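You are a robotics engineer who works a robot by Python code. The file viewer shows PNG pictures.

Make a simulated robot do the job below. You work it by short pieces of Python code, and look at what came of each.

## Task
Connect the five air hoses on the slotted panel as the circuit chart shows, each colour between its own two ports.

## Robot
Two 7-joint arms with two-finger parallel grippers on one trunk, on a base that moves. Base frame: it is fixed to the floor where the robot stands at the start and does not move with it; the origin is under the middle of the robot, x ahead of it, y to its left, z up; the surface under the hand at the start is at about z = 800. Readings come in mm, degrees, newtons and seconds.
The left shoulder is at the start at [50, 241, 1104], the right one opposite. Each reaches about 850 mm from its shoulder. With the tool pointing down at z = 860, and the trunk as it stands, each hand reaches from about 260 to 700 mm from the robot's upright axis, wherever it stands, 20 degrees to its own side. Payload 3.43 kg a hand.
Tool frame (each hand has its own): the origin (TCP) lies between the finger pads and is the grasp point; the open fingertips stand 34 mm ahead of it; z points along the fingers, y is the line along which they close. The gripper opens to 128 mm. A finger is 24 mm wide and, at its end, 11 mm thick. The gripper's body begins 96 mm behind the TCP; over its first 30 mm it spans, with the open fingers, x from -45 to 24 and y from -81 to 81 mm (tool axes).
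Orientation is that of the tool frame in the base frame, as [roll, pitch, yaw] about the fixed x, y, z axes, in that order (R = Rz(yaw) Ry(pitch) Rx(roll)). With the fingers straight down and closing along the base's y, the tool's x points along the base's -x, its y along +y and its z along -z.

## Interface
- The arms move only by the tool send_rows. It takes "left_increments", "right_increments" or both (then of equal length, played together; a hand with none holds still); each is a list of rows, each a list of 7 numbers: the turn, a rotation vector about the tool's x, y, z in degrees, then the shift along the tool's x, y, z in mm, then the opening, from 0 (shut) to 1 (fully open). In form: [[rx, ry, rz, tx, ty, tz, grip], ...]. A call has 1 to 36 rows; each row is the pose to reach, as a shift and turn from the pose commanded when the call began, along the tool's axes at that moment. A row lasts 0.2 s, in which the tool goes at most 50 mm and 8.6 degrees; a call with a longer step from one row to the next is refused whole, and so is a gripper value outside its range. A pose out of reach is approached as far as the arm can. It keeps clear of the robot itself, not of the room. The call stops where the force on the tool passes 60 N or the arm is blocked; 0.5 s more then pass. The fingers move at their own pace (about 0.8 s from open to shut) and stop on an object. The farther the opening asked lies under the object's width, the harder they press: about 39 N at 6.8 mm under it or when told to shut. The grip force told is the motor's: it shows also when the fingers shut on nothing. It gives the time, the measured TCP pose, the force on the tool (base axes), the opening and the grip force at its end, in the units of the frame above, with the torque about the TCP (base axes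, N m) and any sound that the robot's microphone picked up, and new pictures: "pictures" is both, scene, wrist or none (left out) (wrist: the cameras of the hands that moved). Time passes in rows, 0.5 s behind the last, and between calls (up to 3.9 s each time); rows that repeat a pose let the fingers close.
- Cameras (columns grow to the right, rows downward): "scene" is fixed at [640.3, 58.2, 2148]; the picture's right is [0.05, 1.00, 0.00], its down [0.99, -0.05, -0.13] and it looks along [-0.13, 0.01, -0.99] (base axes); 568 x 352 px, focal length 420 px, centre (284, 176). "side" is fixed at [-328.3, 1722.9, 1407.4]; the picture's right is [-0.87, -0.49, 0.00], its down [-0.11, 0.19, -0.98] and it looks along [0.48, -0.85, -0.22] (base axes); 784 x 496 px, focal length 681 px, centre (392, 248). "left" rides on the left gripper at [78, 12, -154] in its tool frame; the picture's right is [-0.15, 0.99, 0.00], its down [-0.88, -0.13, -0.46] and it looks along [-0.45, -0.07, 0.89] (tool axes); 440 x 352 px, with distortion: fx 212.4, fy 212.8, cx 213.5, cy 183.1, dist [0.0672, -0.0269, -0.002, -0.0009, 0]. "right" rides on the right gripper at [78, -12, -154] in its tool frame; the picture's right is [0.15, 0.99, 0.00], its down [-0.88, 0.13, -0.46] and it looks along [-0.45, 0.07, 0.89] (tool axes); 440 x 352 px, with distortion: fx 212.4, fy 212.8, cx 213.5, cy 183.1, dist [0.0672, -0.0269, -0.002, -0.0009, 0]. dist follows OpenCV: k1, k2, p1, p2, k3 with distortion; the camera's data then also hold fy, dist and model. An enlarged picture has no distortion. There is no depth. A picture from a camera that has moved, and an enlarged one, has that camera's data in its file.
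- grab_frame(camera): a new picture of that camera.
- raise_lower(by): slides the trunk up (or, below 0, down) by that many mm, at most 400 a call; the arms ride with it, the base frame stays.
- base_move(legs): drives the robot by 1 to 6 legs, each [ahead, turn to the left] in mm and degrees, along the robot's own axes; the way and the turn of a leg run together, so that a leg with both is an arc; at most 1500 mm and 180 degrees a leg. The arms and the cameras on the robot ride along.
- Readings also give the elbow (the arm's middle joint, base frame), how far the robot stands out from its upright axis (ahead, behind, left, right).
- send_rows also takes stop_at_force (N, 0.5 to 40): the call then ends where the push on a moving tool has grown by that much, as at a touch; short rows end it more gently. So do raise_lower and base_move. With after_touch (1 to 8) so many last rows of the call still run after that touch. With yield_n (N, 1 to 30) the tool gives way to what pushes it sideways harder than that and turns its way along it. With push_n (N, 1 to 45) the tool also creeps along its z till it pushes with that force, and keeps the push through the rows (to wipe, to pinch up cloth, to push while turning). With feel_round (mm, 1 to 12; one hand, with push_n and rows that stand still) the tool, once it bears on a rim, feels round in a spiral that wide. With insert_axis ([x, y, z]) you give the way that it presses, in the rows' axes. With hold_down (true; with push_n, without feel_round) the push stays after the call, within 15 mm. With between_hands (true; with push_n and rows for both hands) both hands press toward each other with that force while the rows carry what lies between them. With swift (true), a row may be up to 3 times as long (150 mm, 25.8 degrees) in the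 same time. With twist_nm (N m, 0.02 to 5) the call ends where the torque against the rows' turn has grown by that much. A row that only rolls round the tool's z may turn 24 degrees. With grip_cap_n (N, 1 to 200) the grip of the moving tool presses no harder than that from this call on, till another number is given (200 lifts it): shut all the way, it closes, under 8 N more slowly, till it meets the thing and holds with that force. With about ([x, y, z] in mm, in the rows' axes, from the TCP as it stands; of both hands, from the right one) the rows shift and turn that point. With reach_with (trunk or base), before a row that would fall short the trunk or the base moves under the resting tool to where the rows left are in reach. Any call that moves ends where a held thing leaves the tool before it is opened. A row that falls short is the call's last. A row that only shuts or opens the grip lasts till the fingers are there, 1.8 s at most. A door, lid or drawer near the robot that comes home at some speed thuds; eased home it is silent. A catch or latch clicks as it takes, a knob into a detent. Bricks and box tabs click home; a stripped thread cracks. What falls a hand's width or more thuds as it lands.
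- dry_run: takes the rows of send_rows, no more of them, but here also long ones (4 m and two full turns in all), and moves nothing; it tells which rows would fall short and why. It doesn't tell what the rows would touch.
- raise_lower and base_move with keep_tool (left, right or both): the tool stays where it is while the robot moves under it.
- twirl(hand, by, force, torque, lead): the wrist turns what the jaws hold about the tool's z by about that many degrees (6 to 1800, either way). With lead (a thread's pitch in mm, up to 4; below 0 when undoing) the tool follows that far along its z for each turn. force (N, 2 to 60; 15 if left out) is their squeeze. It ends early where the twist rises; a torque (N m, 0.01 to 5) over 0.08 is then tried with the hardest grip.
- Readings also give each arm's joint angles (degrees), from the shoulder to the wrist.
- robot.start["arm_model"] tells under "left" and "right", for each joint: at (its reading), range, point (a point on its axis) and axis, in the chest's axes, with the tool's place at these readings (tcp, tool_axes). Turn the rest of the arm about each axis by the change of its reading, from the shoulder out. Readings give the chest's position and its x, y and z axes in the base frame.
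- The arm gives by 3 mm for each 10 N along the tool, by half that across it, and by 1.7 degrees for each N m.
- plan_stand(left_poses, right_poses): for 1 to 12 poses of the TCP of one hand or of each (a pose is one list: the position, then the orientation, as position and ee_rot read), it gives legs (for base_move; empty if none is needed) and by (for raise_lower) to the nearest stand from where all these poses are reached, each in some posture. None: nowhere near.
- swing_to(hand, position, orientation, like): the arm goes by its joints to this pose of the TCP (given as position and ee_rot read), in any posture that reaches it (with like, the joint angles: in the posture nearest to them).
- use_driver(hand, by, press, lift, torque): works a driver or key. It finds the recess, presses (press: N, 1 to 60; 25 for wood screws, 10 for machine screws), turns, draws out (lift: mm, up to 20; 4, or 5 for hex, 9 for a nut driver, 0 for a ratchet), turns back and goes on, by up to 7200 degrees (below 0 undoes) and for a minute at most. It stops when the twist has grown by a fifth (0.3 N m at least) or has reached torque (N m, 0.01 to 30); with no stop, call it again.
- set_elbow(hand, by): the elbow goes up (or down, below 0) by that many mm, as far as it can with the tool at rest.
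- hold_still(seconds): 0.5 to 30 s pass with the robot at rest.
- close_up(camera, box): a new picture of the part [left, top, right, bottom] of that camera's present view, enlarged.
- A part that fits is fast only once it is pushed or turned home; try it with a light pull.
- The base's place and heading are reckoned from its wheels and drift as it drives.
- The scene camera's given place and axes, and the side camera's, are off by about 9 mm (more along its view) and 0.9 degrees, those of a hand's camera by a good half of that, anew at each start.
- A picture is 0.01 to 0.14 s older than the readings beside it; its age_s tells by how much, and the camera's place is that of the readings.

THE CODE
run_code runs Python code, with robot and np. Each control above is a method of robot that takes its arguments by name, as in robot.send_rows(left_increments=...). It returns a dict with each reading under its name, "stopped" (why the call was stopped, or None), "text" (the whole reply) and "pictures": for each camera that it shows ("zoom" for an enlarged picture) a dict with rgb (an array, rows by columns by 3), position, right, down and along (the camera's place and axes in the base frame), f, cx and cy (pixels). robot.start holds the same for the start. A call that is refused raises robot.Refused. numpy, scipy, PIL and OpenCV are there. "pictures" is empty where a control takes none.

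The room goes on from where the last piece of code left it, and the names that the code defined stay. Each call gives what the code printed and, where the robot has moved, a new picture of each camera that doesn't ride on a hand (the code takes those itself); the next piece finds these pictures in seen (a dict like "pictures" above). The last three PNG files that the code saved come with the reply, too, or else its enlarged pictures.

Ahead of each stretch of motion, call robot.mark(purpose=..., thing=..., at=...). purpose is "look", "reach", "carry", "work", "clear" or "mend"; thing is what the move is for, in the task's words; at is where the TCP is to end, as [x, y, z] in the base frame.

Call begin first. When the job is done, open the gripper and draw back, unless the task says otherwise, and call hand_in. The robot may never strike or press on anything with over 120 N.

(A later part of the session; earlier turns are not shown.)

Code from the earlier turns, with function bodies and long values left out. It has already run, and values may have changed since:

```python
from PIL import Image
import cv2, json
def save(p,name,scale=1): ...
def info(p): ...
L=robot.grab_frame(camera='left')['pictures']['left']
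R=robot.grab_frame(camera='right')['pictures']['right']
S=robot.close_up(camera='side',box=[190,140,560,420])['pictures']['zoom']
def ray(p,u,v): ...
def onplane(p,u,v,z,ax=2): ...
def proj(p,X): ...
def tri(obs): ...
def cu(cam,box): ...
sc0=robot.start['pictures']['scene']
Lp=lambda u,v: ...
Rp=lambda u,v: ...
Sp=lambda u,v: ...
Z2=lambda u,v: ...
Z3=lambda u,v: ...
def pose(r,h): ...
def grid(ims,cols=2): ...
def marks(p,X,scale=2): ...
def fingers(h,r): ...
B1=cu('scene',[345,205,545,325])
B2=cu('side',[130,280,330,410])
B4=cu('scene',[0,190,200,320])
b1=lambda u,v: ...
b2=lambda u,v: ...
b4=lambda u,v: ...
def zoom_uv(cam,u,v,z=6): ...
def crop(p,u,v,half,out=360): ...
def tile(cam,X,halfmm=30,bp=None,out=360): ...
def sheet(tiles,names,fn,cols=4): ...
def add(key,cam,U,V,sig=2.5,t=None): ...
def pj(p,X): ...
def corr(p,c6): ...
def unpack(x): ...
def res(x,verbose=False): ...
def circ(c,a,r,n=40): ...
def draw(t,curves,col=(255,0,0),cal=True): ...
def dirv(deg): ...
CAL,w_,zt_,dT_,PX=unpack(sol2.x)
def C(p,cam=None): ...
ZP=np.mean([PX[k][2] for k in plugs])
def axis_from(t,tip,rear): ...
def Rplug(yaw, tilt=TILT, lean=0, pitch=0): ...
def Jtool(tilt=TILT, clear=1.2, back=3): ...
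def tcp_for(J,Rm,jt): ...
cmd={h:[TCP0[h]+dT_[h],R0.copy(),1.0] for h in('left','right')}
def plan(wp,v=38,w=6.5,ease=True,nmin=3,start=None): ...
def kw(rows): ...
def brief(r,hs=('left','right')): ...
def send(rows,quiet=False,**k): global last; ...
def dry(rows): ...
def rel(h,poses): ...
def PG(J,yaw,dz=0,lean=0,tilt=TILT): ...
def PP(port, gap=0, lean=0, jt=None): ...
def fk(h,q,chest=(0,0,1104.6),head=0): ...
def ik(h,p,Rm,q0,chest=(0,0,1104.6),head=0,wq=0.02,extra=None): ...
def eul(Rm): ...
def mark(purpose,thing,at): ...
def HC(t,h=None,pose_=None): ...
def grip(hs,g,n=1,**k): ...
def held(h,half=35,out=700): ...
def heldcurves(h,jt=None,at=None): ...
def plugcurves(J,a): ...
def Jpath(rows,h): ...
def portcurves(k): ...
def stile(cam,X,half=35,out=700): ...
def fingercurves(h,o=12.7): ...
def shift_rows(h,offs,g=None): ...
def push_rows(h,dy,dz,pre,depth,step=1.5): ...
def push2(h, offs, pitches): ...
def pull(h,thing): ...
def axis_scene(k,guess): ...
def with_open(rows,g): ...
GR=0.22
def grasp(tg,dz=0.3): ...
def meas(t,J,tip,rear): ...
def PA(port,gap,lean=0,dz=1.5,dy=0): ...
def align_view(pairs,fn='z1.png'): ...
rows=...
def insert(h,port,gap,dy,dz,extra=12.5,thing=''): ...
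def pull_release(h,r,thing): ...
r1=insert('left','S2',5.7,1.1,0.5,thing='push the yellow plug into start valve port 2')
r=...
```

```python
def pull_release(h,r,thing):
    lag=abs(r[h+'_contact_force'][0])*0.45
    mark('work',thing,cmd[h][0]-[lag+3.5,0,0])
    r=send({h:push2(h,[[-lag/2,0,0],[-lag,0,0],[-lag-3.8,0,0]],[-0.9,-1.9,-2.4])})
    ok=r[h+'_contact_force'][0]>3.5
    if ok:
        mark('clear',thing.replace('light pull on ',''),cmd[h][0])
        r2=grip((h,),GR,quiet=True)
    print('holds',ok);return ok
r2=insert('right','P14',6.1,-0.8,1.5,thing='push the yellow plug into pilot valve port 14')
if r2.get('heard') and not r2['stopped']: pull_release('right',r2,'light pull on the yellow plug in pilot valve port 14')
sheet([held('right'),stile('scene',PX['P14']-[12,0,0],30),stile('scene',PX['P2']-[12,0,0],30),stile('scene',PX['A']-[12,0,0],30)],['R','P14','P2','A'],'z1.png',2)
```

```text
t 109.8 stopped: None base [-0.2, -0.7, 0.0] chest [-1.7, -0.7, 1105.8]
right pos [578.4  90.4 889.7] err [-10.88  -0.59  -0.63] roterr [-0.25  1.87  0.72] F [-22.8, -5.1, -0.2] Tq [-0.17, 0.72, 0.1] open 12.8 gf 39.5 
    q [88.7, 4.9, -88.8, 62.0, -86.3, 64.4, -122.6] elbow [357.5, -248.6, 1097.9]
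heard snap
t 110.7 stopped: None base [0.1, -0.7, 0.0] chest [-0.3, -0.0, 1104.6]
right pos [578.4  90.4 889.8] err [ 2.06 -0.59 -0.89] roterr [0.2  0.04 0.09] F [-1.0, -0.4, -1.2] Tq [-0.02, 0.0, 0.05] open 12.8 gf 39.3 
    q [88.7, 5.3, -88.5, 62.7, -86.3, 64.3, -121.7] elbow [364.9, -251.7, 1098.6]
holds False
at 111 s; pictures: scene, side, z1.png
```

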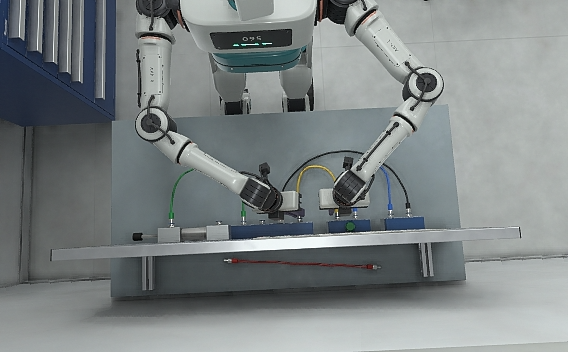

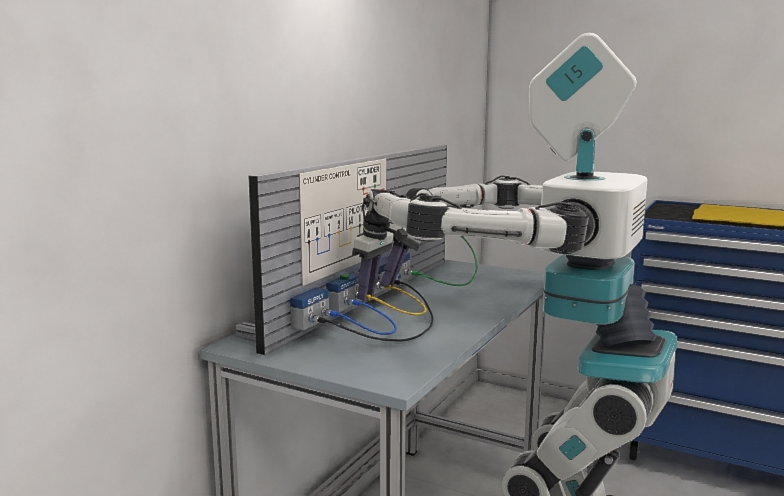

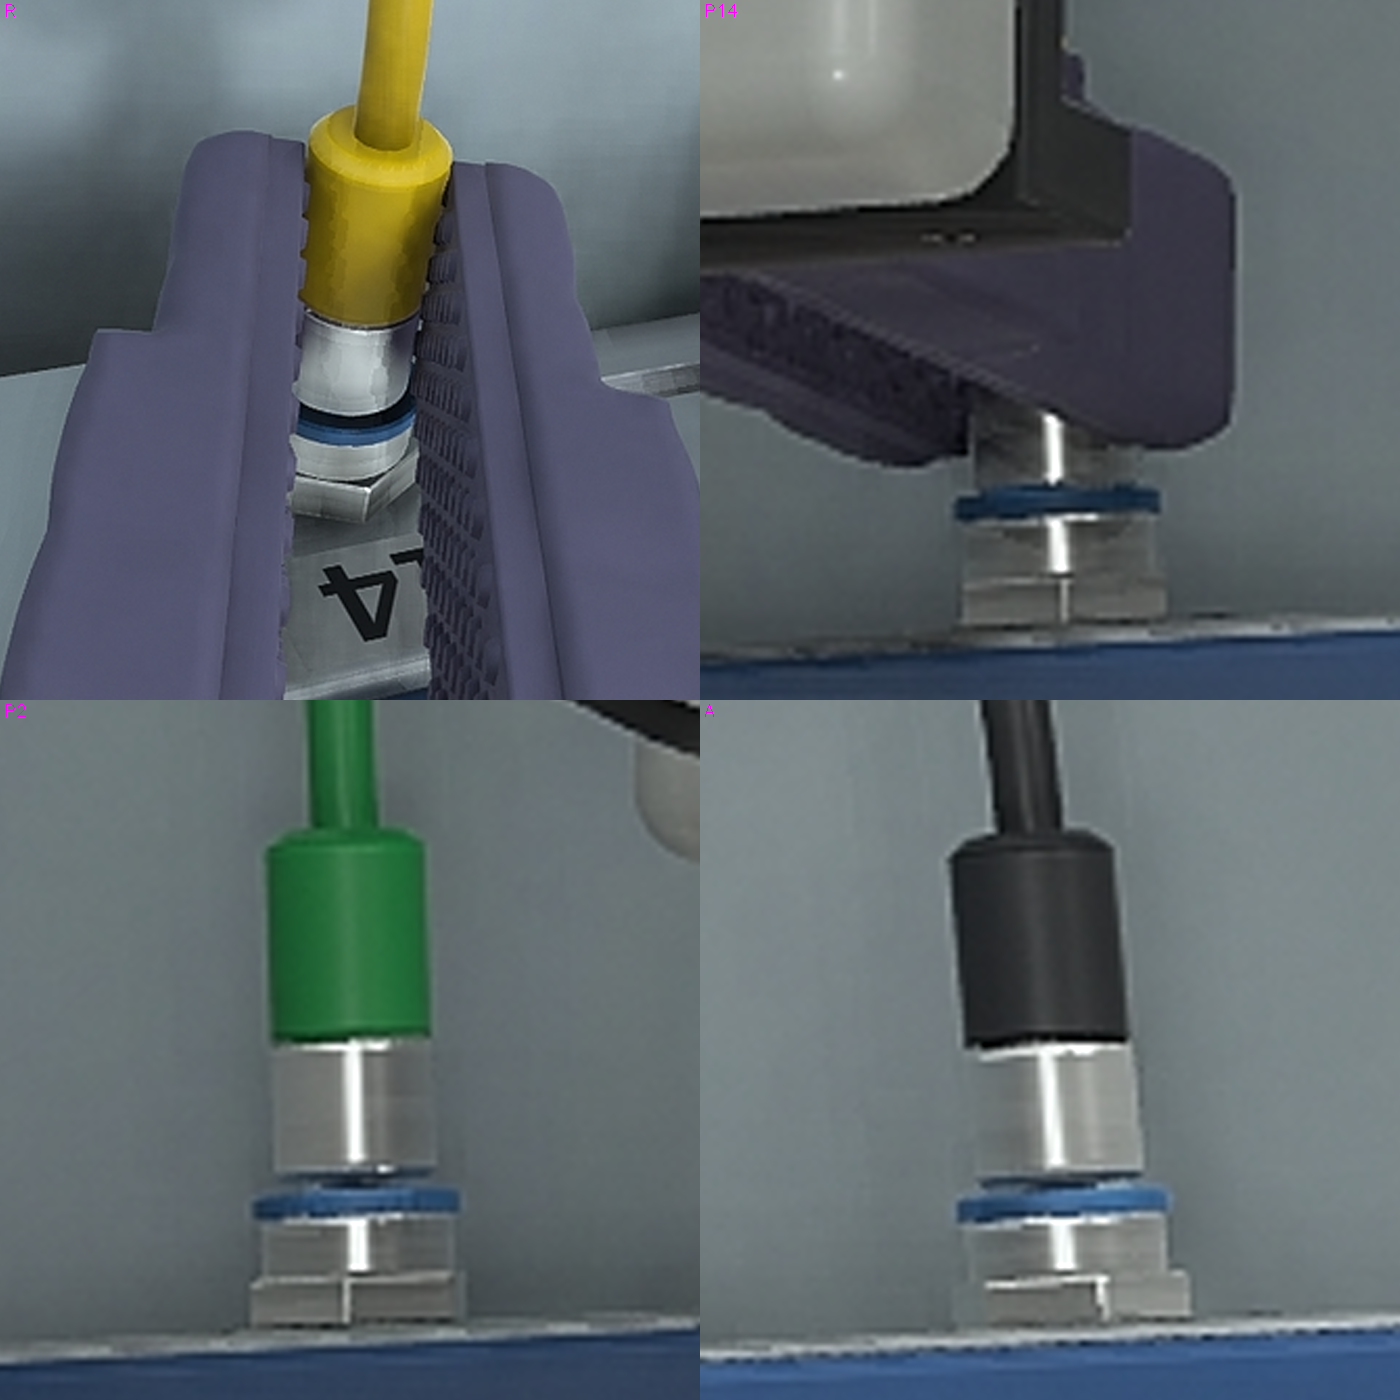

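```python
mark('work','light pull on the yellow plug in pilot valve port 14',cmd['right'][0]-[3,0,0])
r=send({'right':push2('right',[[-1.5,0,0],[-3,0,0]],[-0.15,-0.3])})
if r['right_contact_force'][0]>3.5:
    mark('clear','yellow plug in pilot valve port 14',cmd['right'][0]);r=grip(('right',),GR)
cB1,cB2,cB4,cS=C(B1,'scene'),C(B2,'side'),C(B4,'scene'),C(S,'side')
b1=lambda u,v:(cB1,u/2.5,v/2.5); b2=lambda u,v:(cB2,u/2,v/2); b4=lambda u,v:(cB4,u/2.5,v/2.5)
print('table far corner',tri([b1(859,545),b2(556,530)]))
print('foot top far L',tri([b1(630,520),b2(831,347)]))
pt=tri([b1(1241,168),(cS,276/1.5,96/1.5)]);print('panel top front',pt, tri([b1(1252,249),(cS,252/1.5,94/1.5)]))
print('panel bottom',onplane(*b2(1049,572),802.5),onplane(*b2(985,560),802.5))
print('red L',onplane(*b1(253,456),ZP),onplane(*b1(197,453),ZP),onplane(*b1(155,452),ZP))
print('skirt foot',onplane(*b1(1100,385),0),onplane(*b4(500,596),0))
for z in (60,100,150): print('skirt top',z,onplane(*b1(1100,408),z),onplane(*b4(500,618),z))
print('foot',onplane(*b1(560,522),833),onplane(*b1(630,520),833))
print('table near L',tri([(cS,671/1.5,695/1.5),(C(sc0,'scene'),448,105)]))
W1=cu('scene',[470,225,565,285]);W2=cu('side',[400,250,784,496]);save(W1,'z1.png',2);save(W2,'z2.png',2)
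```

```text
t 111.4 stopped: None base [0.0, -0.6, 0.0] chest [1.2, 1.5, 1105.1]
right pos [578.2  90.5 889.8] err [ 4.72 -0.49 -0.93] roterr [ 0.07 -0.65 -0.03] F [7.1, 2.7, -1.8] Tq [0.06, -0.12, 0.0] open 12.8 gf 39.4 
    q [88.8, 5.5, -88.7, 63.3, -86.6, 64.2, -121.0] elbow [359.0, -250.4, 1099.0]
t 113.0 stopped: None base [-0.1, -0.7, 0.0] chest [-0.2, 0.6, 1105.5]
right pos [578.4  90.6 889.9] err [ 4.92 -0.39 -0.83] roterr [ 0.07 -0.65 -0.03] F [-1.0, 0.4, 0.0] Tq [-0.01, 0.02, 0.03] open 27.4 gf 0.1 
    q [88.7, 5.3, -88.7, 62.8, -86.5, 64.3, -121.3] elbow [361.2, -249.1, 1097.2]
table far corner (array([806.83, 603.92, 800.53]), [0.1, 0.1])
foot top far L (array([788.26, 496.78, 830.65]), [0.2, 0.2])
panel top front (array([ 650.05,  560.23, 1218.13]), [1.9, 1.9]) (array([ 674.45,  560.72, 1218.2 ]), [1.5, 1.5])
panel bottom [648.31 559.74 802.5 ] [671.48 561.7  802.5 ]
red L [756.14 345.01 809.54] [753.72 321.09 809.54] [752.43 303.1  809.54]
skirt foot [ 804.49 1105.02    0.  ] [ 803.36 -999.2     0.  ]
skirt top 60 [ 815.17 1074.     60.  ] [ 814.15 -968.89   60.  ]
skirt top 100 [ 811.88 1054.56  100.  ] [ 810.88 -948.9   100.  ]
skirt top 150 [ 807.76 1030.26  150.  ] [ 806.79 -923.9   150.  ]
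foot [787.55 466.7  833.  ] [788.14 496.12 833.  ]
table near L (array([253.36, 606.61, 798.49]), [0.2, 0.2])
at 113 s; pictures: scene, side, z1.png, z2.png
```

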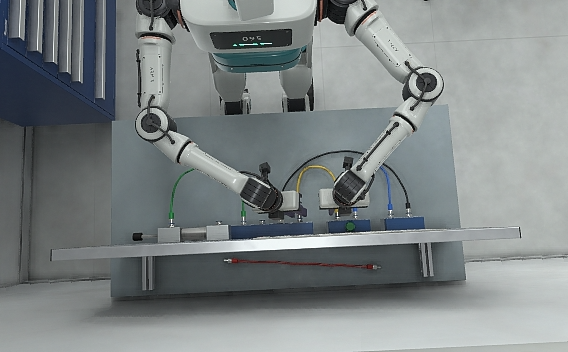

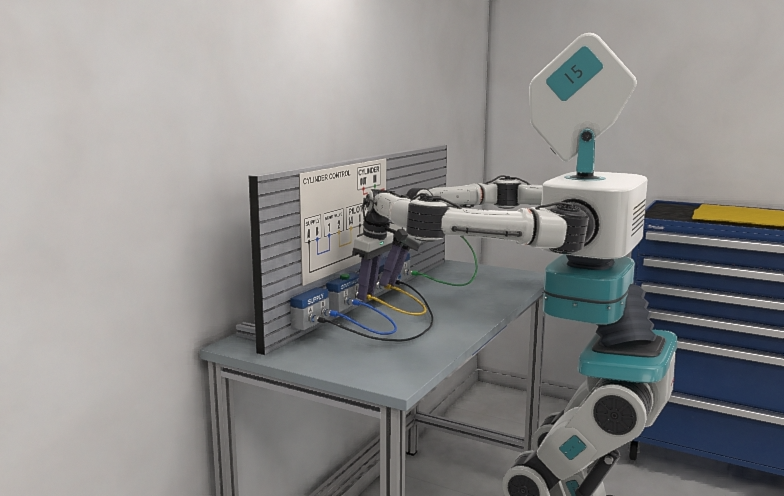

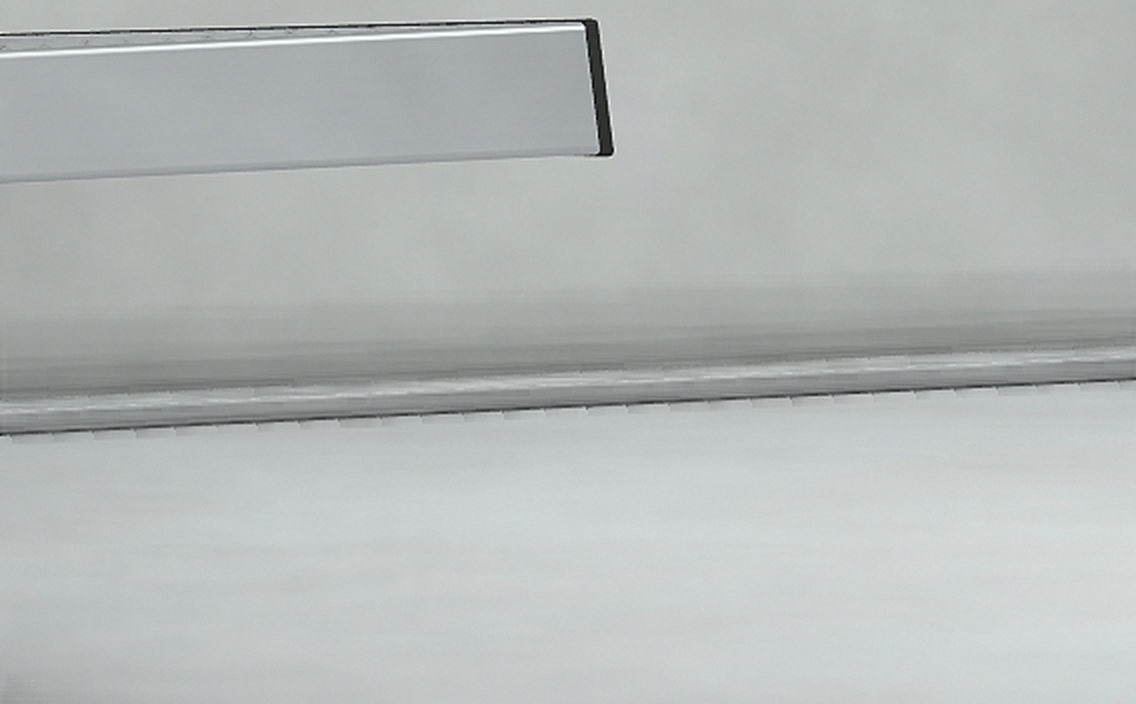

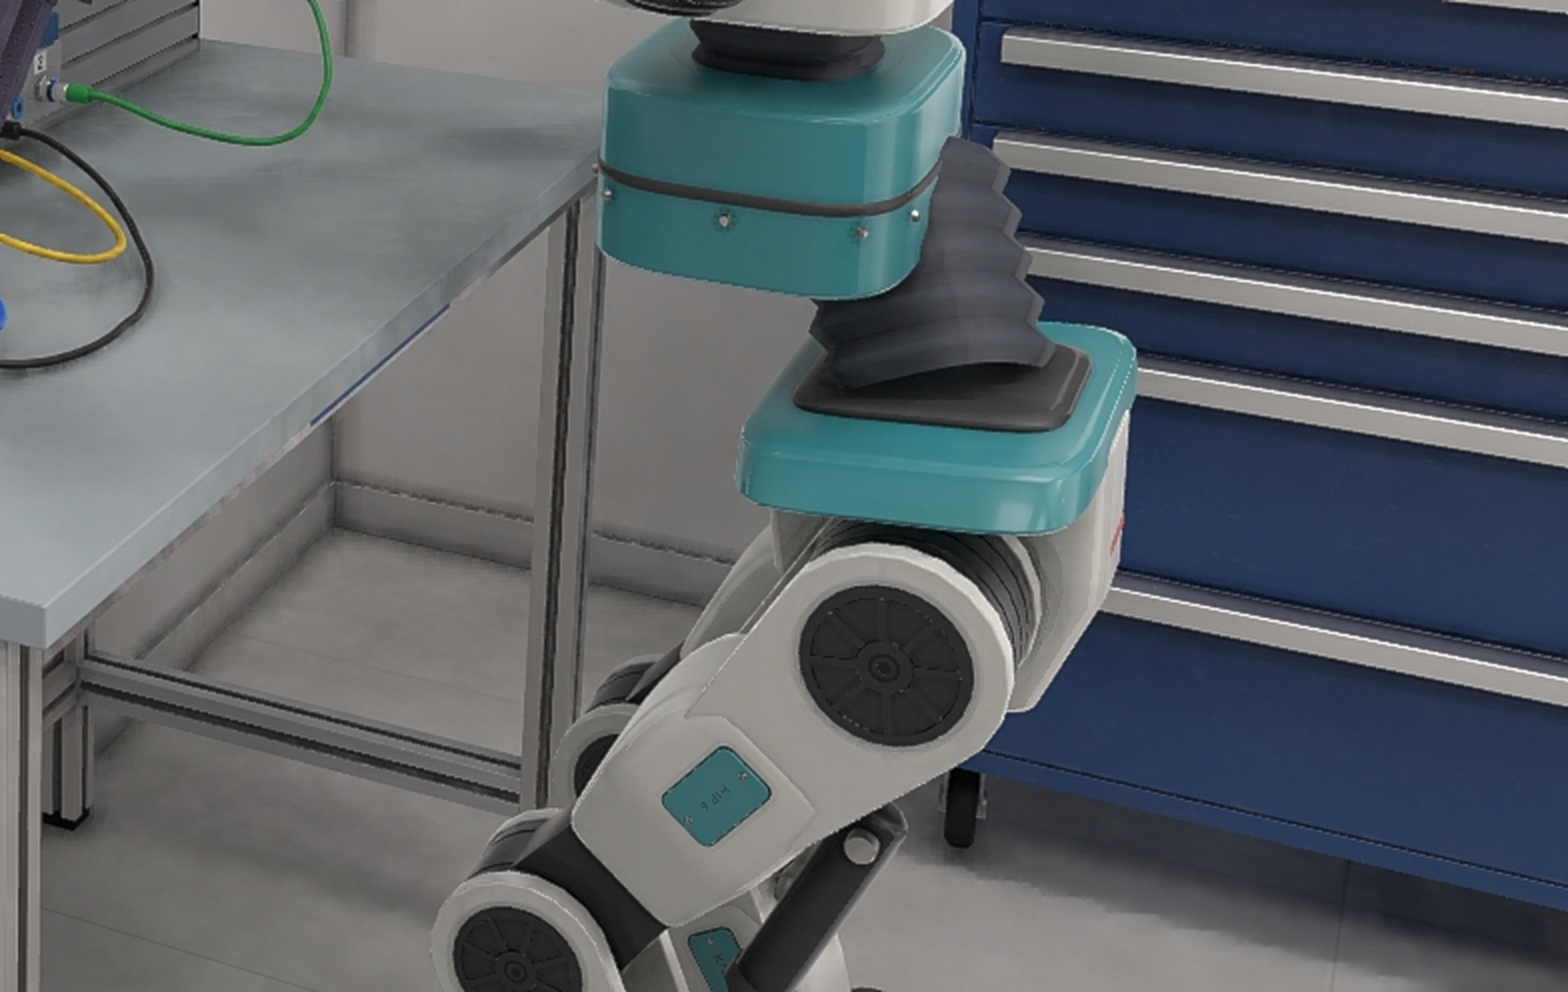

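```python
cW1=C(W1,'scene');cW2=C(W2,'side')
K1=cu('scene',[0,240,60,300]);K2=cu('side',[450,345,510,400])
G1=cu('scene',[305,155,385,225]);G2=cu('side',[345,180,425,270])
save(K1,'z1.png',2);save(K2,'z2.png',1.5)
Image.fromarray(grid([cv2.resize(G1['rgb'],None,fx=1.5,fy=1.5,interpolation=cv2.INTER_CUBIC),cv2.resize(G2['rgb'],None,fx=1.3,fy=1.3,interpolation=cv2.INTER_CUBIC)],1)).save('z3.png')
# plate corners from the first left-hand picture, in the tool frame
q=HC(dict(L,cam='left'),pose_=(np.zeros(3),np.eye(3)))
for uv in [(75,520),(815,445),(0,622)]: print(onplane(q,uv[0]/2,uv[1]/2,24,0))
q=HC(dict(R,cam='right'),pose_=(np.zeros(3),np.eye(3)))
for uv in [(68,513),(800,595),(868,690)]: print(onplane(q,uv[0]/2,uv[1]/2,24,0))
```

```text
[ 24.   -64.21 -95.23]
[ 24.    62.4  -96.82]
[  24.    -60.59 -114.31]
[ 24.   -63.71 -95.67]
[ 24.    63.82 -98.48]
[  24.     61.91 -114.1 ]
at 113 s; pictures: z1.png, z2.png, z3.png
```

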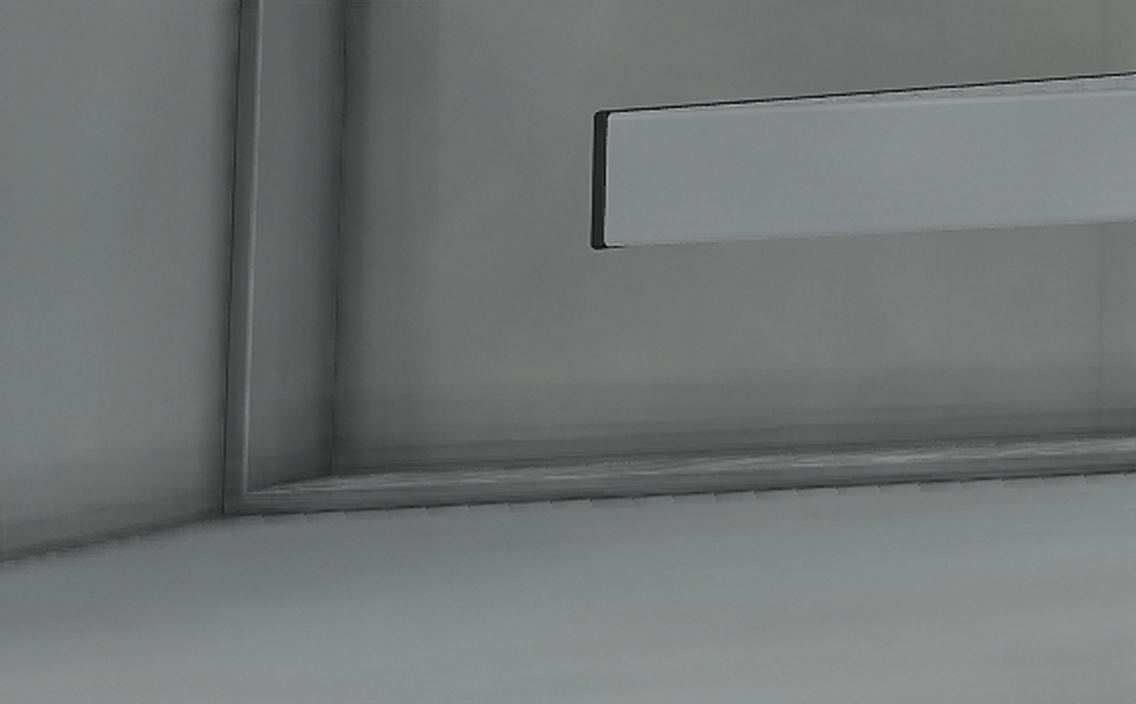

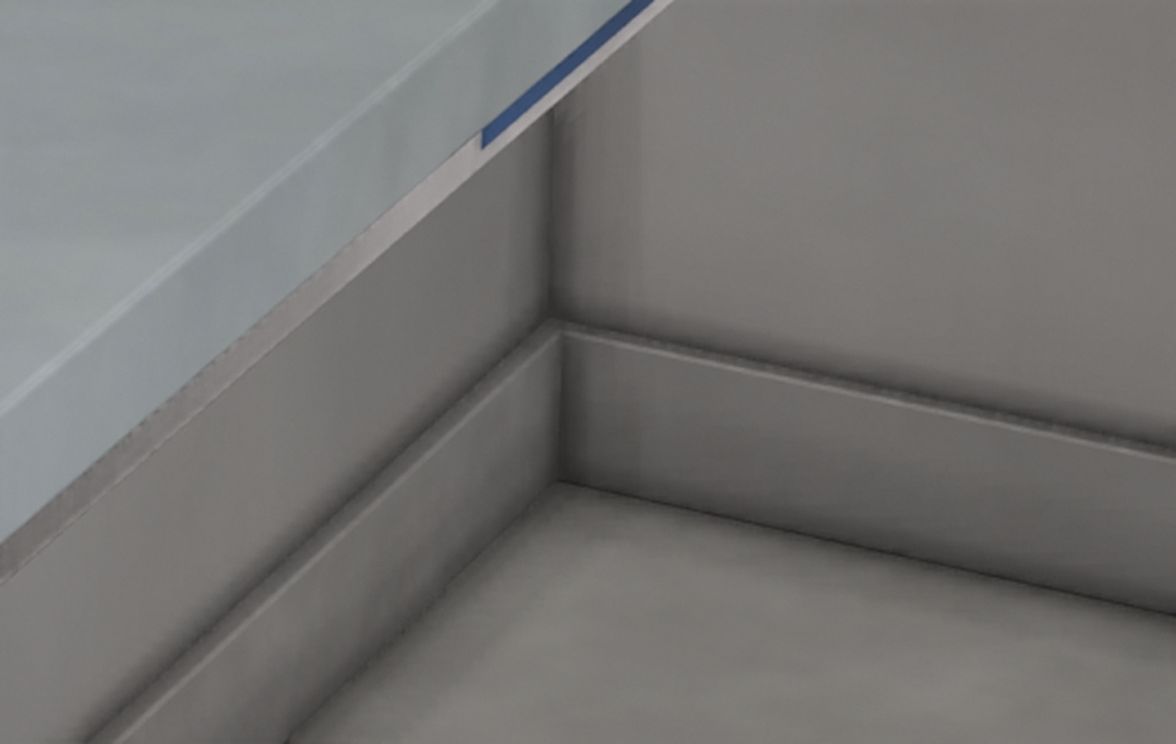

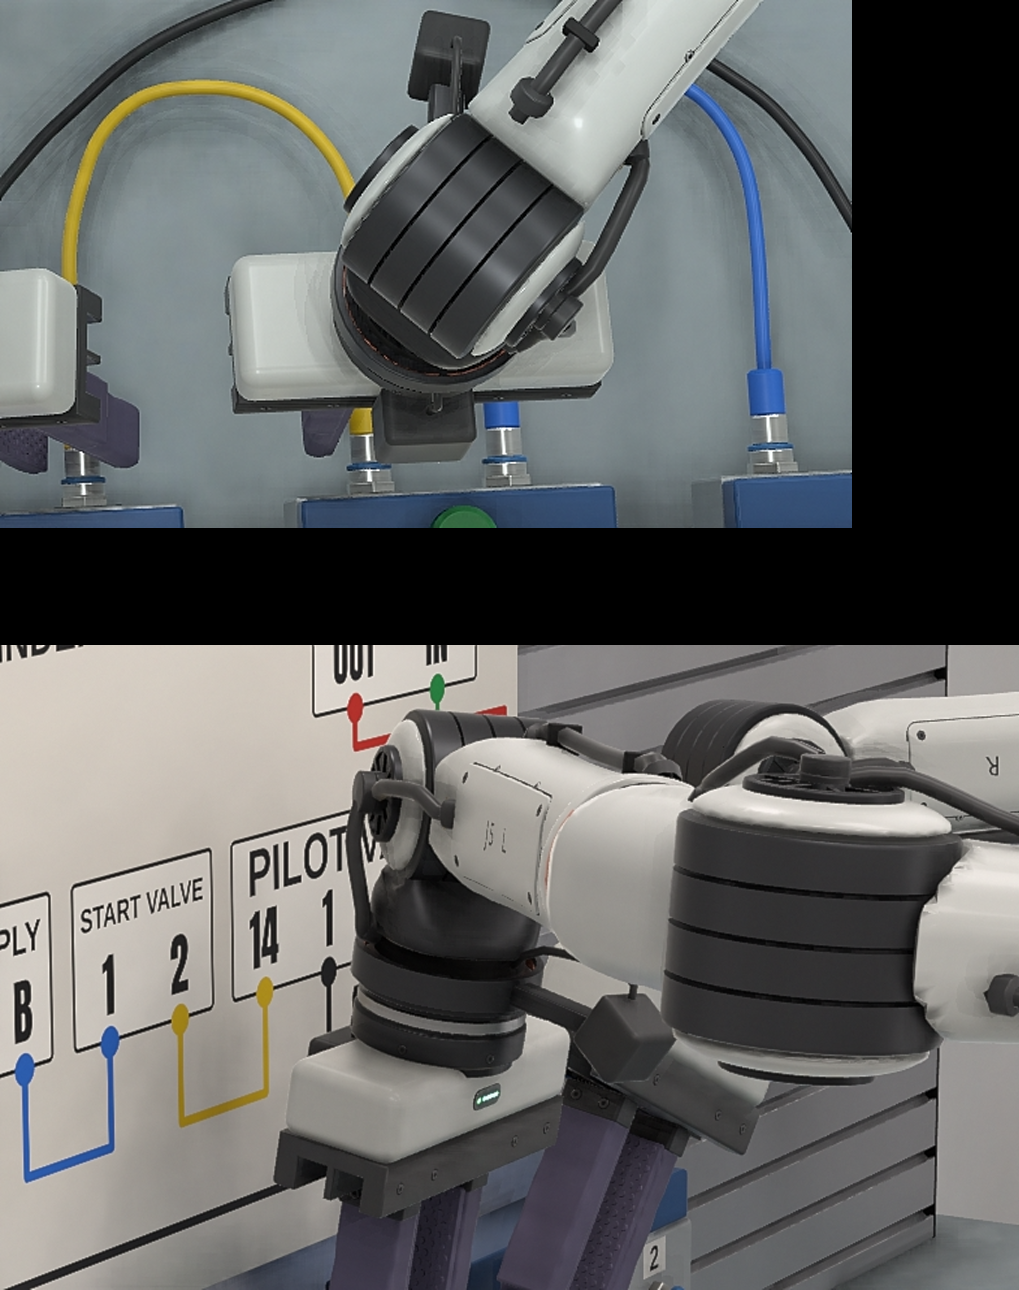

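```python
cK1,cK2,cG1=C(K1,'scene'),C(K2,'side'),C(G1,'scene')
print('wall corner at skirting top',tri([(cK1,224/2,514/2),(cK2,552/1.5,319/1.5)]))
print('skirting top inner',tri([(cK1,246/2,492/2),(cK2,562/1.5,330/1.5)]))
print('floor corner',tri([(cK1,333/2,474/2),(cK2,558/1.5,480/1.5)]))
for z in (80,90,100): print(z,onplane(cW1,568/2,408/2,z),onplane(cW1,10/2,434/2,z),onplane(cK1,1000/2,480/2,z))
print('panel top',onplane(cW1,597/2,19/2,1218),onplane(cW1,613/2,155/2,1218),onplane(cW1,0,182/2,1218),onplane(cK1,592/2,248/2,1218))
p,Rm=cmd['left'][:2]
for nm,uv,z in [('bodyL',(232,330),-140),('bodyR',(609,320),-140),('plateL',(232,408),-110),('plateR',(600,392),-110),('cam',(422,11),-180),('cam',(490,18),-180),('cam',(408,90),-170),('bump',(380,460),-105),('bump',(475,452),-105)]:
    o,d=ray(cG1,uv[0]/1.5,uv[1]/1.5);o=Rm.T@(o-p);d=Rm.T@d;print(nm,o+d*(z-o[2])/d[2])
```

```text
wall corner at skirting top (array([  812.98, -1223.55,    73.11]), [0.8, 0.8])
skirting top inner (array([  804.92, -1214.04,    74.15]), [1.2, 1.2])
floor corner (array([  804.  , -1213.6 ,    16.45]), [1.5, 1.5])
80 [ 814.19 1147.59   80.  ] [813.59 922.31  80.  ] [ 813.38 -904.79   80.  ]
90 [ 813.36 1142.32   90.  ] [812.77 918.15  90.  ] [ 812.56 -900.05   90.  ]
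100 [ 812.53 1137.06  100.  ] [811.94 913.98 100.  ] [ 811.74 -895.32  100.  ]
panel top [ 651.34  562.2  1218.  ] [ 675.82  562.01 1218.  ] [ 675.23  451.06 1218.  ] [ 675.11 -440.8  1218.  ]
bodyL [  -3.48  -66.2  -140.  ]
bodyR [  -6.57   63.63 -140.  ]
plateL [ -24.24  -65.8  -110.  ]
plateR [ -25.05   63.76 -110.  ]
cam [  95.41    3.45 -180.  ]
cam [  91.65   26.37 -180.  ]
cam [  70.53   -2.38 -170.  ]
bump [ -44.41  -14.84 -105.  ]
bump [ -43.23   18.7  -105.  ]
at 113 s; pictures: none, as the robot has not moved
```

```python
Rv=Rplug(0)
pA=np.array([576.0,433.0,889.0]);p2=np.array([576.5,-62.6,889.0])
zr=cmd['right'][1][:,2]
wl=[(cmd['left'][0]+[-3,0,36],Rv,GR),((cmd['left'][0]+pA)/2+[-8,0,62],Rv,GR),(pA+[-2,-2,36],Rv,GR),(pA,Rv,GR)]
wr=[(cmd['right'][0]-36*zr+[0,0,4],cmd['right'][1],GR),(np.array([566,5,950.]),Rplug(0,lean=10),GR),(p2+[-2,1,36],Rv,GR),(p2,Rv,GR)]
rows=plan({'left':wl,'right':wr},v=30,w=6);print(len(rows['left']))
d=dry(rows)
if 'every row' in d['text']:
    mark('reach','black plug in supply A and green plug in pilot valve 2',pA)
    r=send(rows)
    sheet([held('left'),held('right')],['L','R'],'z1.png',2)
```

```text
12
every row is in reach
t 115.7 stopped: None base [-0.1, -0.7, 0.0] chest [0.0, 0.2, 1104.7]
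left pos [576.1 433.9 889.4] err [0.1 0.9 0.4] roterr [-0.1  -0.    0.08] F [0.8, 0.3, 0.0] Tq [0.01, 0.0, 0.0] open 27.8 gf 0.0 
    q [94.8, 56.0, -94.7, 70.1, 90.3, -80.5, 14.3] elbow [238.9, 487.5, 1121.3]
right pos [577.3 -61.5 887.4] err [ 0.8  1.1 -1.6] roterr [-0.3  -0.2   0.05] F [0.5, -0.3, 0.0] Tq [-0.03, 0.0, -0.02] open 27.4 gf 0.0 
    q [96.1, 14.7, -96.9, 71.8, -91.3, 81.4, -122.5] elbow [352.5, -303.7, 1135.0]
at 116 s; pictures: scene, side, z1.png
```

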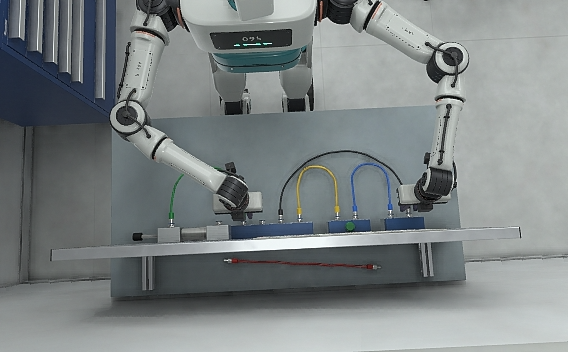

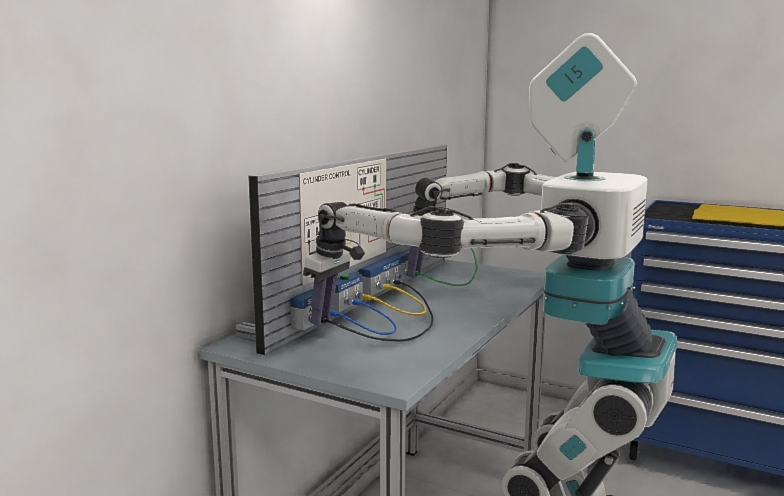

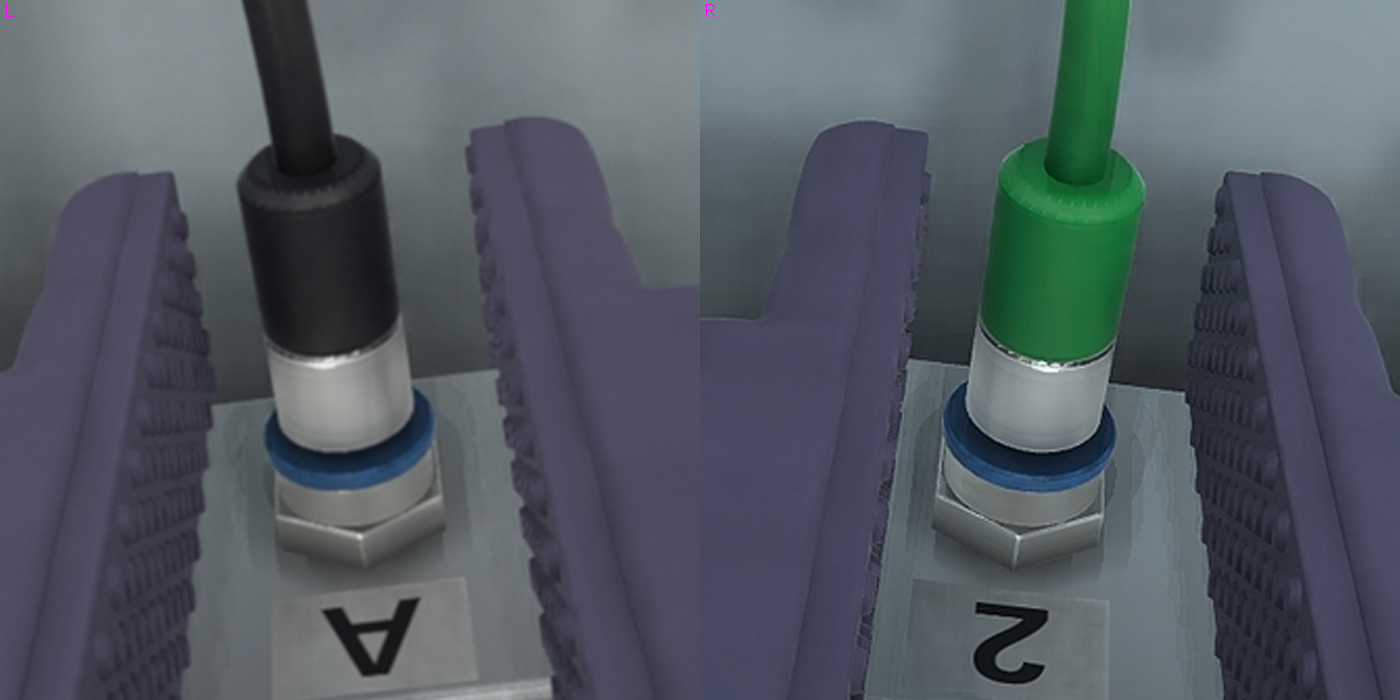

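```python
mark('work','press the black plug in supply A and the green plug in pilot valve 2 flush',pA+[1,0,0])
r=send({'left':shift_rows('left',[[0,-0.9,0]]),'right':shift_rows('right',[[0,-0.4,0]])} if False else {h:np.array([[0,0,0,0,dy,0,GR],[0,0,0,0,dy,0,0.0]]) for h,dy in(('left',-0.9),('right',-0.4))})
xs=np.array([2.5,5,7.5,10,12,13.5,13.5])
r=send({h:push2(h,[[x,0,0] for x in xs],xs/13.5*2.0) for h in('left','right')},stop_at_force=36)
if not r['stopped']:
    mark('clear','black and green plugs',pA+[-3,0,36])
    rows={}
    for h in('left','right'):
        x=push2(h,[[-6,0,0],[-12,0,0]],[-1,-2]);x=np.vstack([x,x[-1]]);x[-1,6]=GR;rows[h]=x
    r=send(rows)
sheet([held('left'),held('right'),stile('scene',PX['A']-[12,0,0],30),stile('scene',PX['P2']-[12,0,0],30)],['L','R','A','P2'],'z1.png',2)
```

```text
t 116.6 stopped: None base [-0.1, -0.7, 0.0] chest [0.0, 0.2, 1104.7]
left pos [577.4 433.5 888.2] err [ 1.4  1.4 -0.8] roterr [-0.1  -0.    0.08] F [-0.3, -1.2, 0.8] Tq [0.07, -0.03, -0.04] open 13.0 gf 38.7 
    q [94.8, 55.8, -94.7, 70.0, 90.3, -80.5, 14.3] elbow [240.5, 486.3, 1120.2]
right pos [576.2 -63.3 887.9] err [-0.3 -0.3 -1.1] roterr [-0.3  -0.2   0.05] F [0.5, 0.6, 0.5] Tq [0.02, -0.01, 0.0] open 12.8 gf 39.8 
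    q [96.1, 14.9, -96.9, 71.9, -91.3, 81.4, -122.6] elbow [352.5, -303.7, 1135.0]
t 118.2 stopped: None base [-0.3, -0.7, 0.0] chest [-3.4, -0.9, 1105.0]
left pos [577.4 432.4 888.5] err [-11.07   0.3   -0.19] roterr [-0.1   2.    0.18] F [-20.9, -2.5, -0.4] Tq [-0.08, 0.6, -0.06] open 13.0 gf 39.0 
    q [94.3, 54.8, -94.4, 68.3, 90.3, -80.6, 13.8] elbow [244.0, 483.8, 1116.5]
right pos [578.  -63.3 887.2] err [-10.97  -0.3   -1.49] roterr [-0.4   1.7   0.12] F [-22.1, -3.3, 1.6] Tq [-0.06, 0.53, -0.09] open 12.8 gf 39.2 
    q [95.9, 14.0, -97.1, 70.3, -91.4, 81.4, -123.5] elbow [352.5, -296.8, 1135.2]
t 119.4 stopped: None base [0.0, -0.7, 0.0] chest [-0.4, 1.1, 1103.6]
left pos [577.1 432.3 888.7] err [-0.4  0.2 -0.3] roterr [-0.1  -0.1   0.18] F [-0.4, -0.3, -0.1] Tq [0.01, -0.01, 0.0] open 27.9 gf 0.0 
    q [94.4, 55.7, -94.1, 69.8, 90.0, -80.7, 14.4] elbow [238.8, 487.9, 1120.0]
right pos [578.7 -64.1 887.7] err [ 0.7 -1.1 -1.3] roterr [-0.   0.1  0.1] F [0.8, 0.1, -0.1] Tq [0.02, 0.02, 0.03] open 27.6 gf 0.0 
    q [96.0, 14.7, -96.7, 71.1, -91.1, 81.5, -123.3] elbow [352.7, -299.0, 1134.7]
at 119 s; pictures: scene, side, z1.png
```

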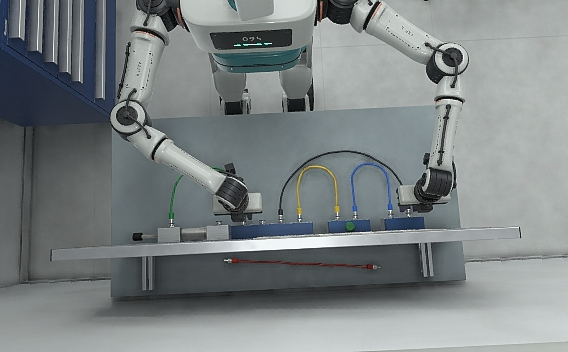

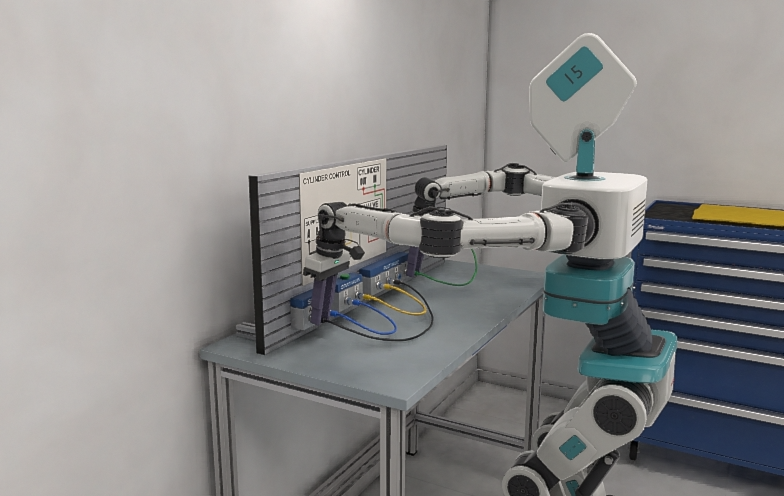

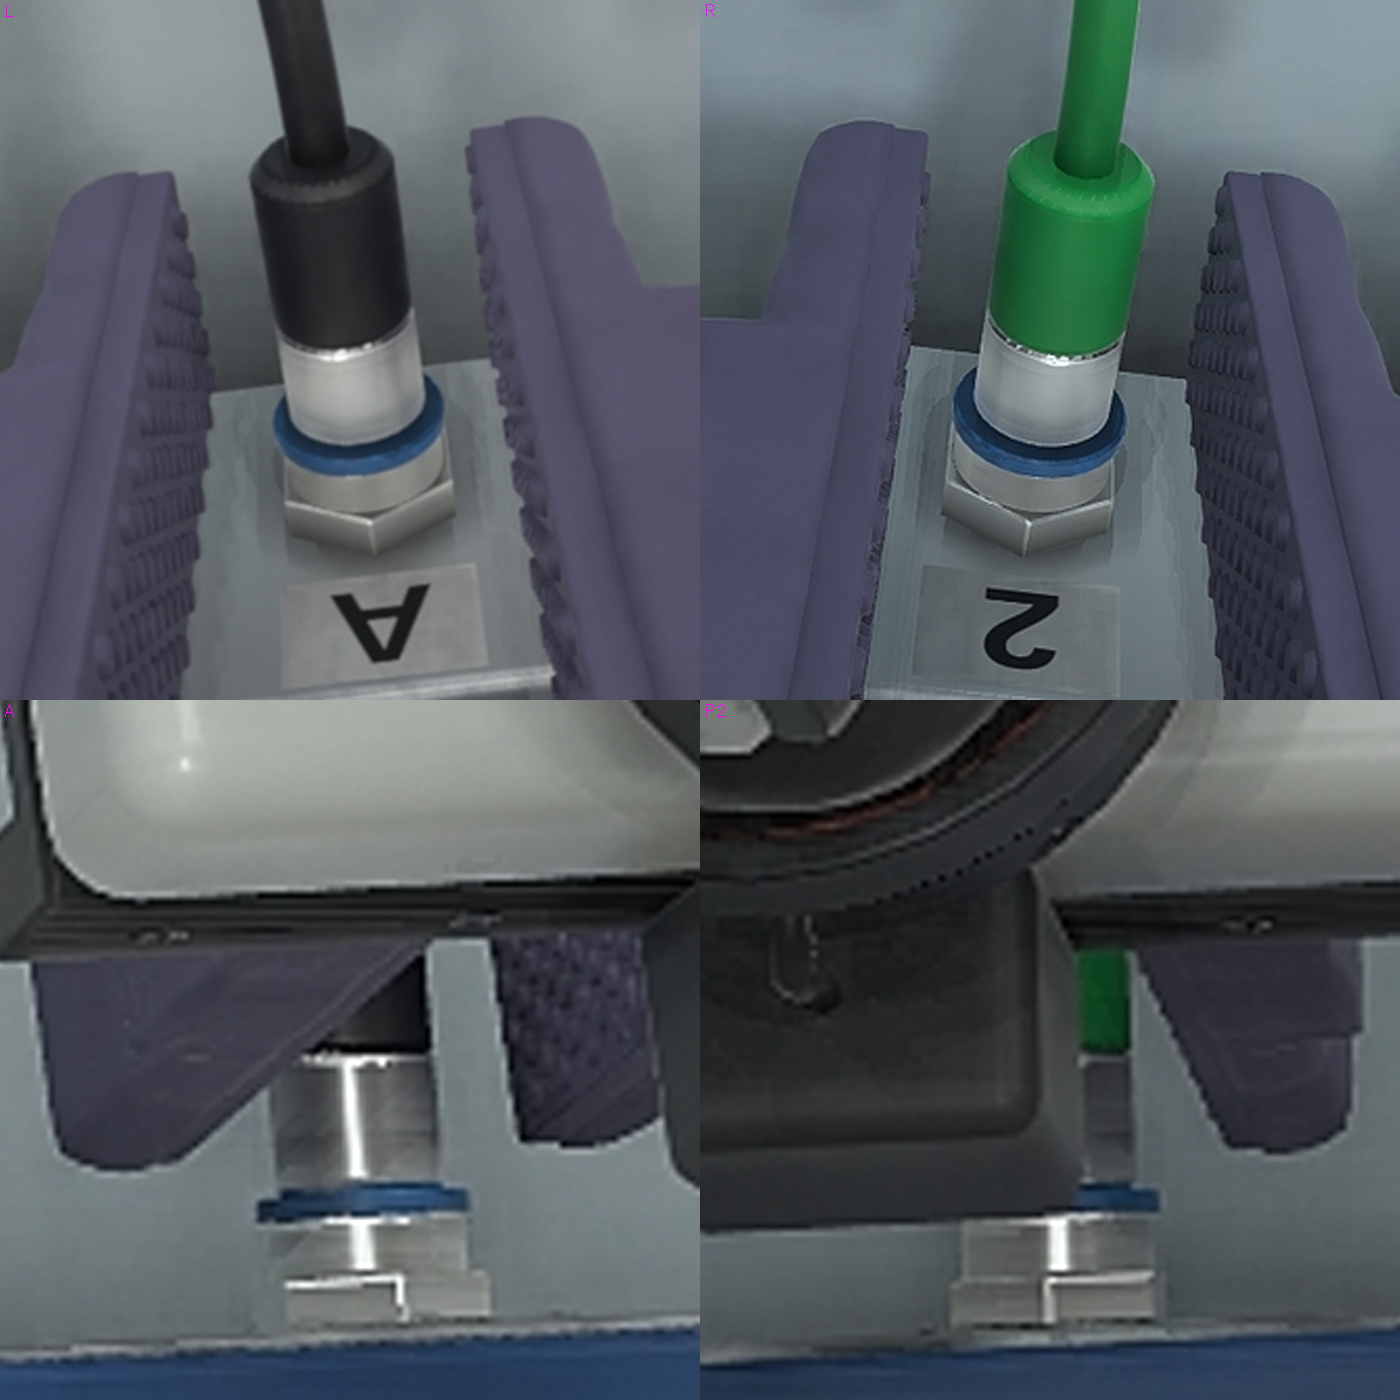

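```python
XG=744.5
def Rgap(tilt=50,yaw=-90): return Rplug(yaw,tilt)
def tips(x,y,z,tilt=50,yaw=-90):
    Rm=Rgap(tilt,yaw);return np.array([x,y,z])-34*Rm[:,2],Rm
def clear_edge(P):
    # least distance in plan of the forearm's axis from the panel's end edge
    a,b=P[5][:2],P[3][:2];e=np.array([675,561.]);t=np.clip((e-a)@(b-a)/((b-a)@(b-a)),0,1);return np.linalg.norm(a+t*(b-a)-e)
seq=[('pre',tips(690,610,900,42,-75)),('E0',tips(XG,520,885,45)),('E1',tips(XG,400,865,48)),('grasp',tips(XG,318,813,50)),('up',tips(XG,420,1000,55)),('out',tips(XG,520,1200,65)),('out2',tips(640,620,1270,70,-100))]
for bx,by,hd in [(187,965,-70),(170,930,-62),(200,990,-75),(150,930,-62)]:
    print('stand',bx,by,hd)
    q=np.array([95,70,-97,110,90,-50,0.])
    for nm,(p,Rm) in seq:
        q0=q.copy();q0[2]=-97
        q,e=ik('left',p,Rm,q0,(bx,by,1104.6),hd,wq=0.01,extra=lambda q,P:[0.05*(q[2]+97),0.05*(q[0]-95)])
        P=fk('left',q,(bx,by,1104.6),hd)[2]
        print('  ',nm,q.round(0),round(e,1),'elbow',P[3].round(0),'wrist',P[5].round(0),'edge',round(clear_edge(P)))
```

```text
stand 187 965 -70
   pre [ 95.  87. -96. 128.  61. -56.  45.] 0.0 elbow [ 733. 1071. 1106.] wrist [ 643.  785. 1101.] edge 226
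   E0 [ 93.  75. -99.  99.  86. -39.   5.] 0.0 elbow [ 741. 1010. 1106.] wrist [ 745.  711. 1076.] edge 165
   E1 [  89.   54. -100.   74.   93.  -32.   -0.] 0.0 elbow [ 723.  896. 1099.] wrist [ 745.  601. 1046.] edge 80
   grasp [  82.   34. -100.   43.  116.  -27.  -24.] 0.0 elbow [ 669.  806. 1063.] wrist [745. 525. 987.] edge 58
   up [ 99.  62. -94.  84.  91. -40.   3.] 0.0 elbow [ 735.  941. 1129.] wrist [ 745.  641. 1155.] edge 106
   out [115.  75. -81.  94.  97. -58.   3.] 0.0 elbow [ 738. 1017. 1150.] wrist [ 745.  765. 1314.] edge 215
   out2 [124.  83. -71. 110. 109. -67.   7.] 0.0 elbow [ 732. 1066. 1140.] wrist [ 684.  870. 1362.] edge 309
stand 170 930 -62
   pre [ 95.  80. -97. 124.  65. -54.  40.] 0.0 elbow [ 707. 1078. 1109.] wrist [ 643.  785. 1101.] edge 226
   E0 [ 93.  67. -98.  94.  92. -39.  -2.] 0.0 elbow [ 717. 1009. 1108.] wrist [ 745.  711. 1076.] edge 165
   E1 [  89.   46. -100.   69.  100.  -32.   -9.] 0.0 elbow [ 698.  893. 1097.] wrist [ 745.  601. 1046.] edge 80
   grasp [  81.   24. -100.   35.  124.  -30.  -36.] 0.0 elbow [ 637.  797. 1057.] wrist [745. 525. 987.] edge 51
   up [ 99.  54. -95.  79.  98. -39.  -5.] 0.0 elbow [ 710.  939. 1134.] wrist [ 745.  641. 1155.] edge 106
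   out [114.  68. -83.  89. 103. -55.  -3.] 0.0 elbow [ 711. 1022. 1163.] wrist [ 745.  765. 1314.] edge 215
   out2 [122.  79. -74. 106. 115. -63.  -0.] 0.0 elbow [ 702. 1084. 1151.] wrist [ 684.  870. 1362.] edge 309
stand 200 990 -75
   pre [ 96.  90. -96. 130.  59. -58.  49.] 0.0 elbow [ 750. 1065. 1104.] wrist [ 643.  785. 1101.] edge 226
   E0 [ 93.  80. -99. 101.  83. -40.  10.] 0.0 elbow [ 756. 1010. 1105.] wrist [ 745.  711. 1076.] edge 165
   E1 [  89.   58. -100.   76.   89.  -32.    5.] 0.0 elbow [ 737.  896. 1099.] wrist [ 745.  601. 1046.] edge 80
   grasp [  82.   39. -101.   46.  111.  -25.  -18.] 0.0 elbow [ 684.  809. 1066.] wrist [745. 525. 987.] edge 60
   up [ 99.  67. -94.  86.  87. -40.   7.] 0.0 elbow [ 749.  941. 1127.] wrist [ 745.  641. 1155.] edge 106
   out [115.  78. -80.  96.  93. -59.   7.] 0.0 elbow [ 754. 1012. 1143.] wrist [ 745.  765. 1314.] edge 215
   out2 [124.  86. -70. 112. 105. -69.  11.] 0.0 elbow [ 751. 1054. 1134.] wrist [ 684.  870. 1362.] edge 309
stand 150 930 -62
   pre [ 95.  81. -97. 121.  67. -52.  35.] 0.0 elbow [ 686. 1082. 1109.] wrist [ 643.  785. 1101.] edge 226
   E0 [ 92.  67. -98.  90.  97. -39.  -8.] 0.0 elbow [ 697. 1006. 1107.] wrist [ 745.  711. 1076.] edge 165
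   E1 [  89.   45. -100.   64.  107.  -33.  -17.] 0.0 elbow [ 677.  889. 1096.] wrist [ 745.  601. 1046.] edge 80
   grasp [ 80.  20. -98.  23. 132. -35. -47.] 0.0 elbow [ 601.  781. 1051.] wrist [745. 525. 987.] edge 43
   up [ 99.  54. -95.  75. 103. -39. -11.] 0.0 elbow [ 689.  936. 1134.] wrist [ 745.  641. 1155.] edge 106
   out [114.  67. -83.  85. 106. -55.  -8.] 0.0 elbow [ 691. 1019. 1163.] wrist [ 745.  765. 1314.] edge 215
   out2 [122.  79. -74. 102. 116. -64.  -4.] 0.0 elbow [ 682. 1083. 1151.] wrist [ 684.  870. 1362.] edge 309
at 119 s; pictures: none, as the robot has not moved
```

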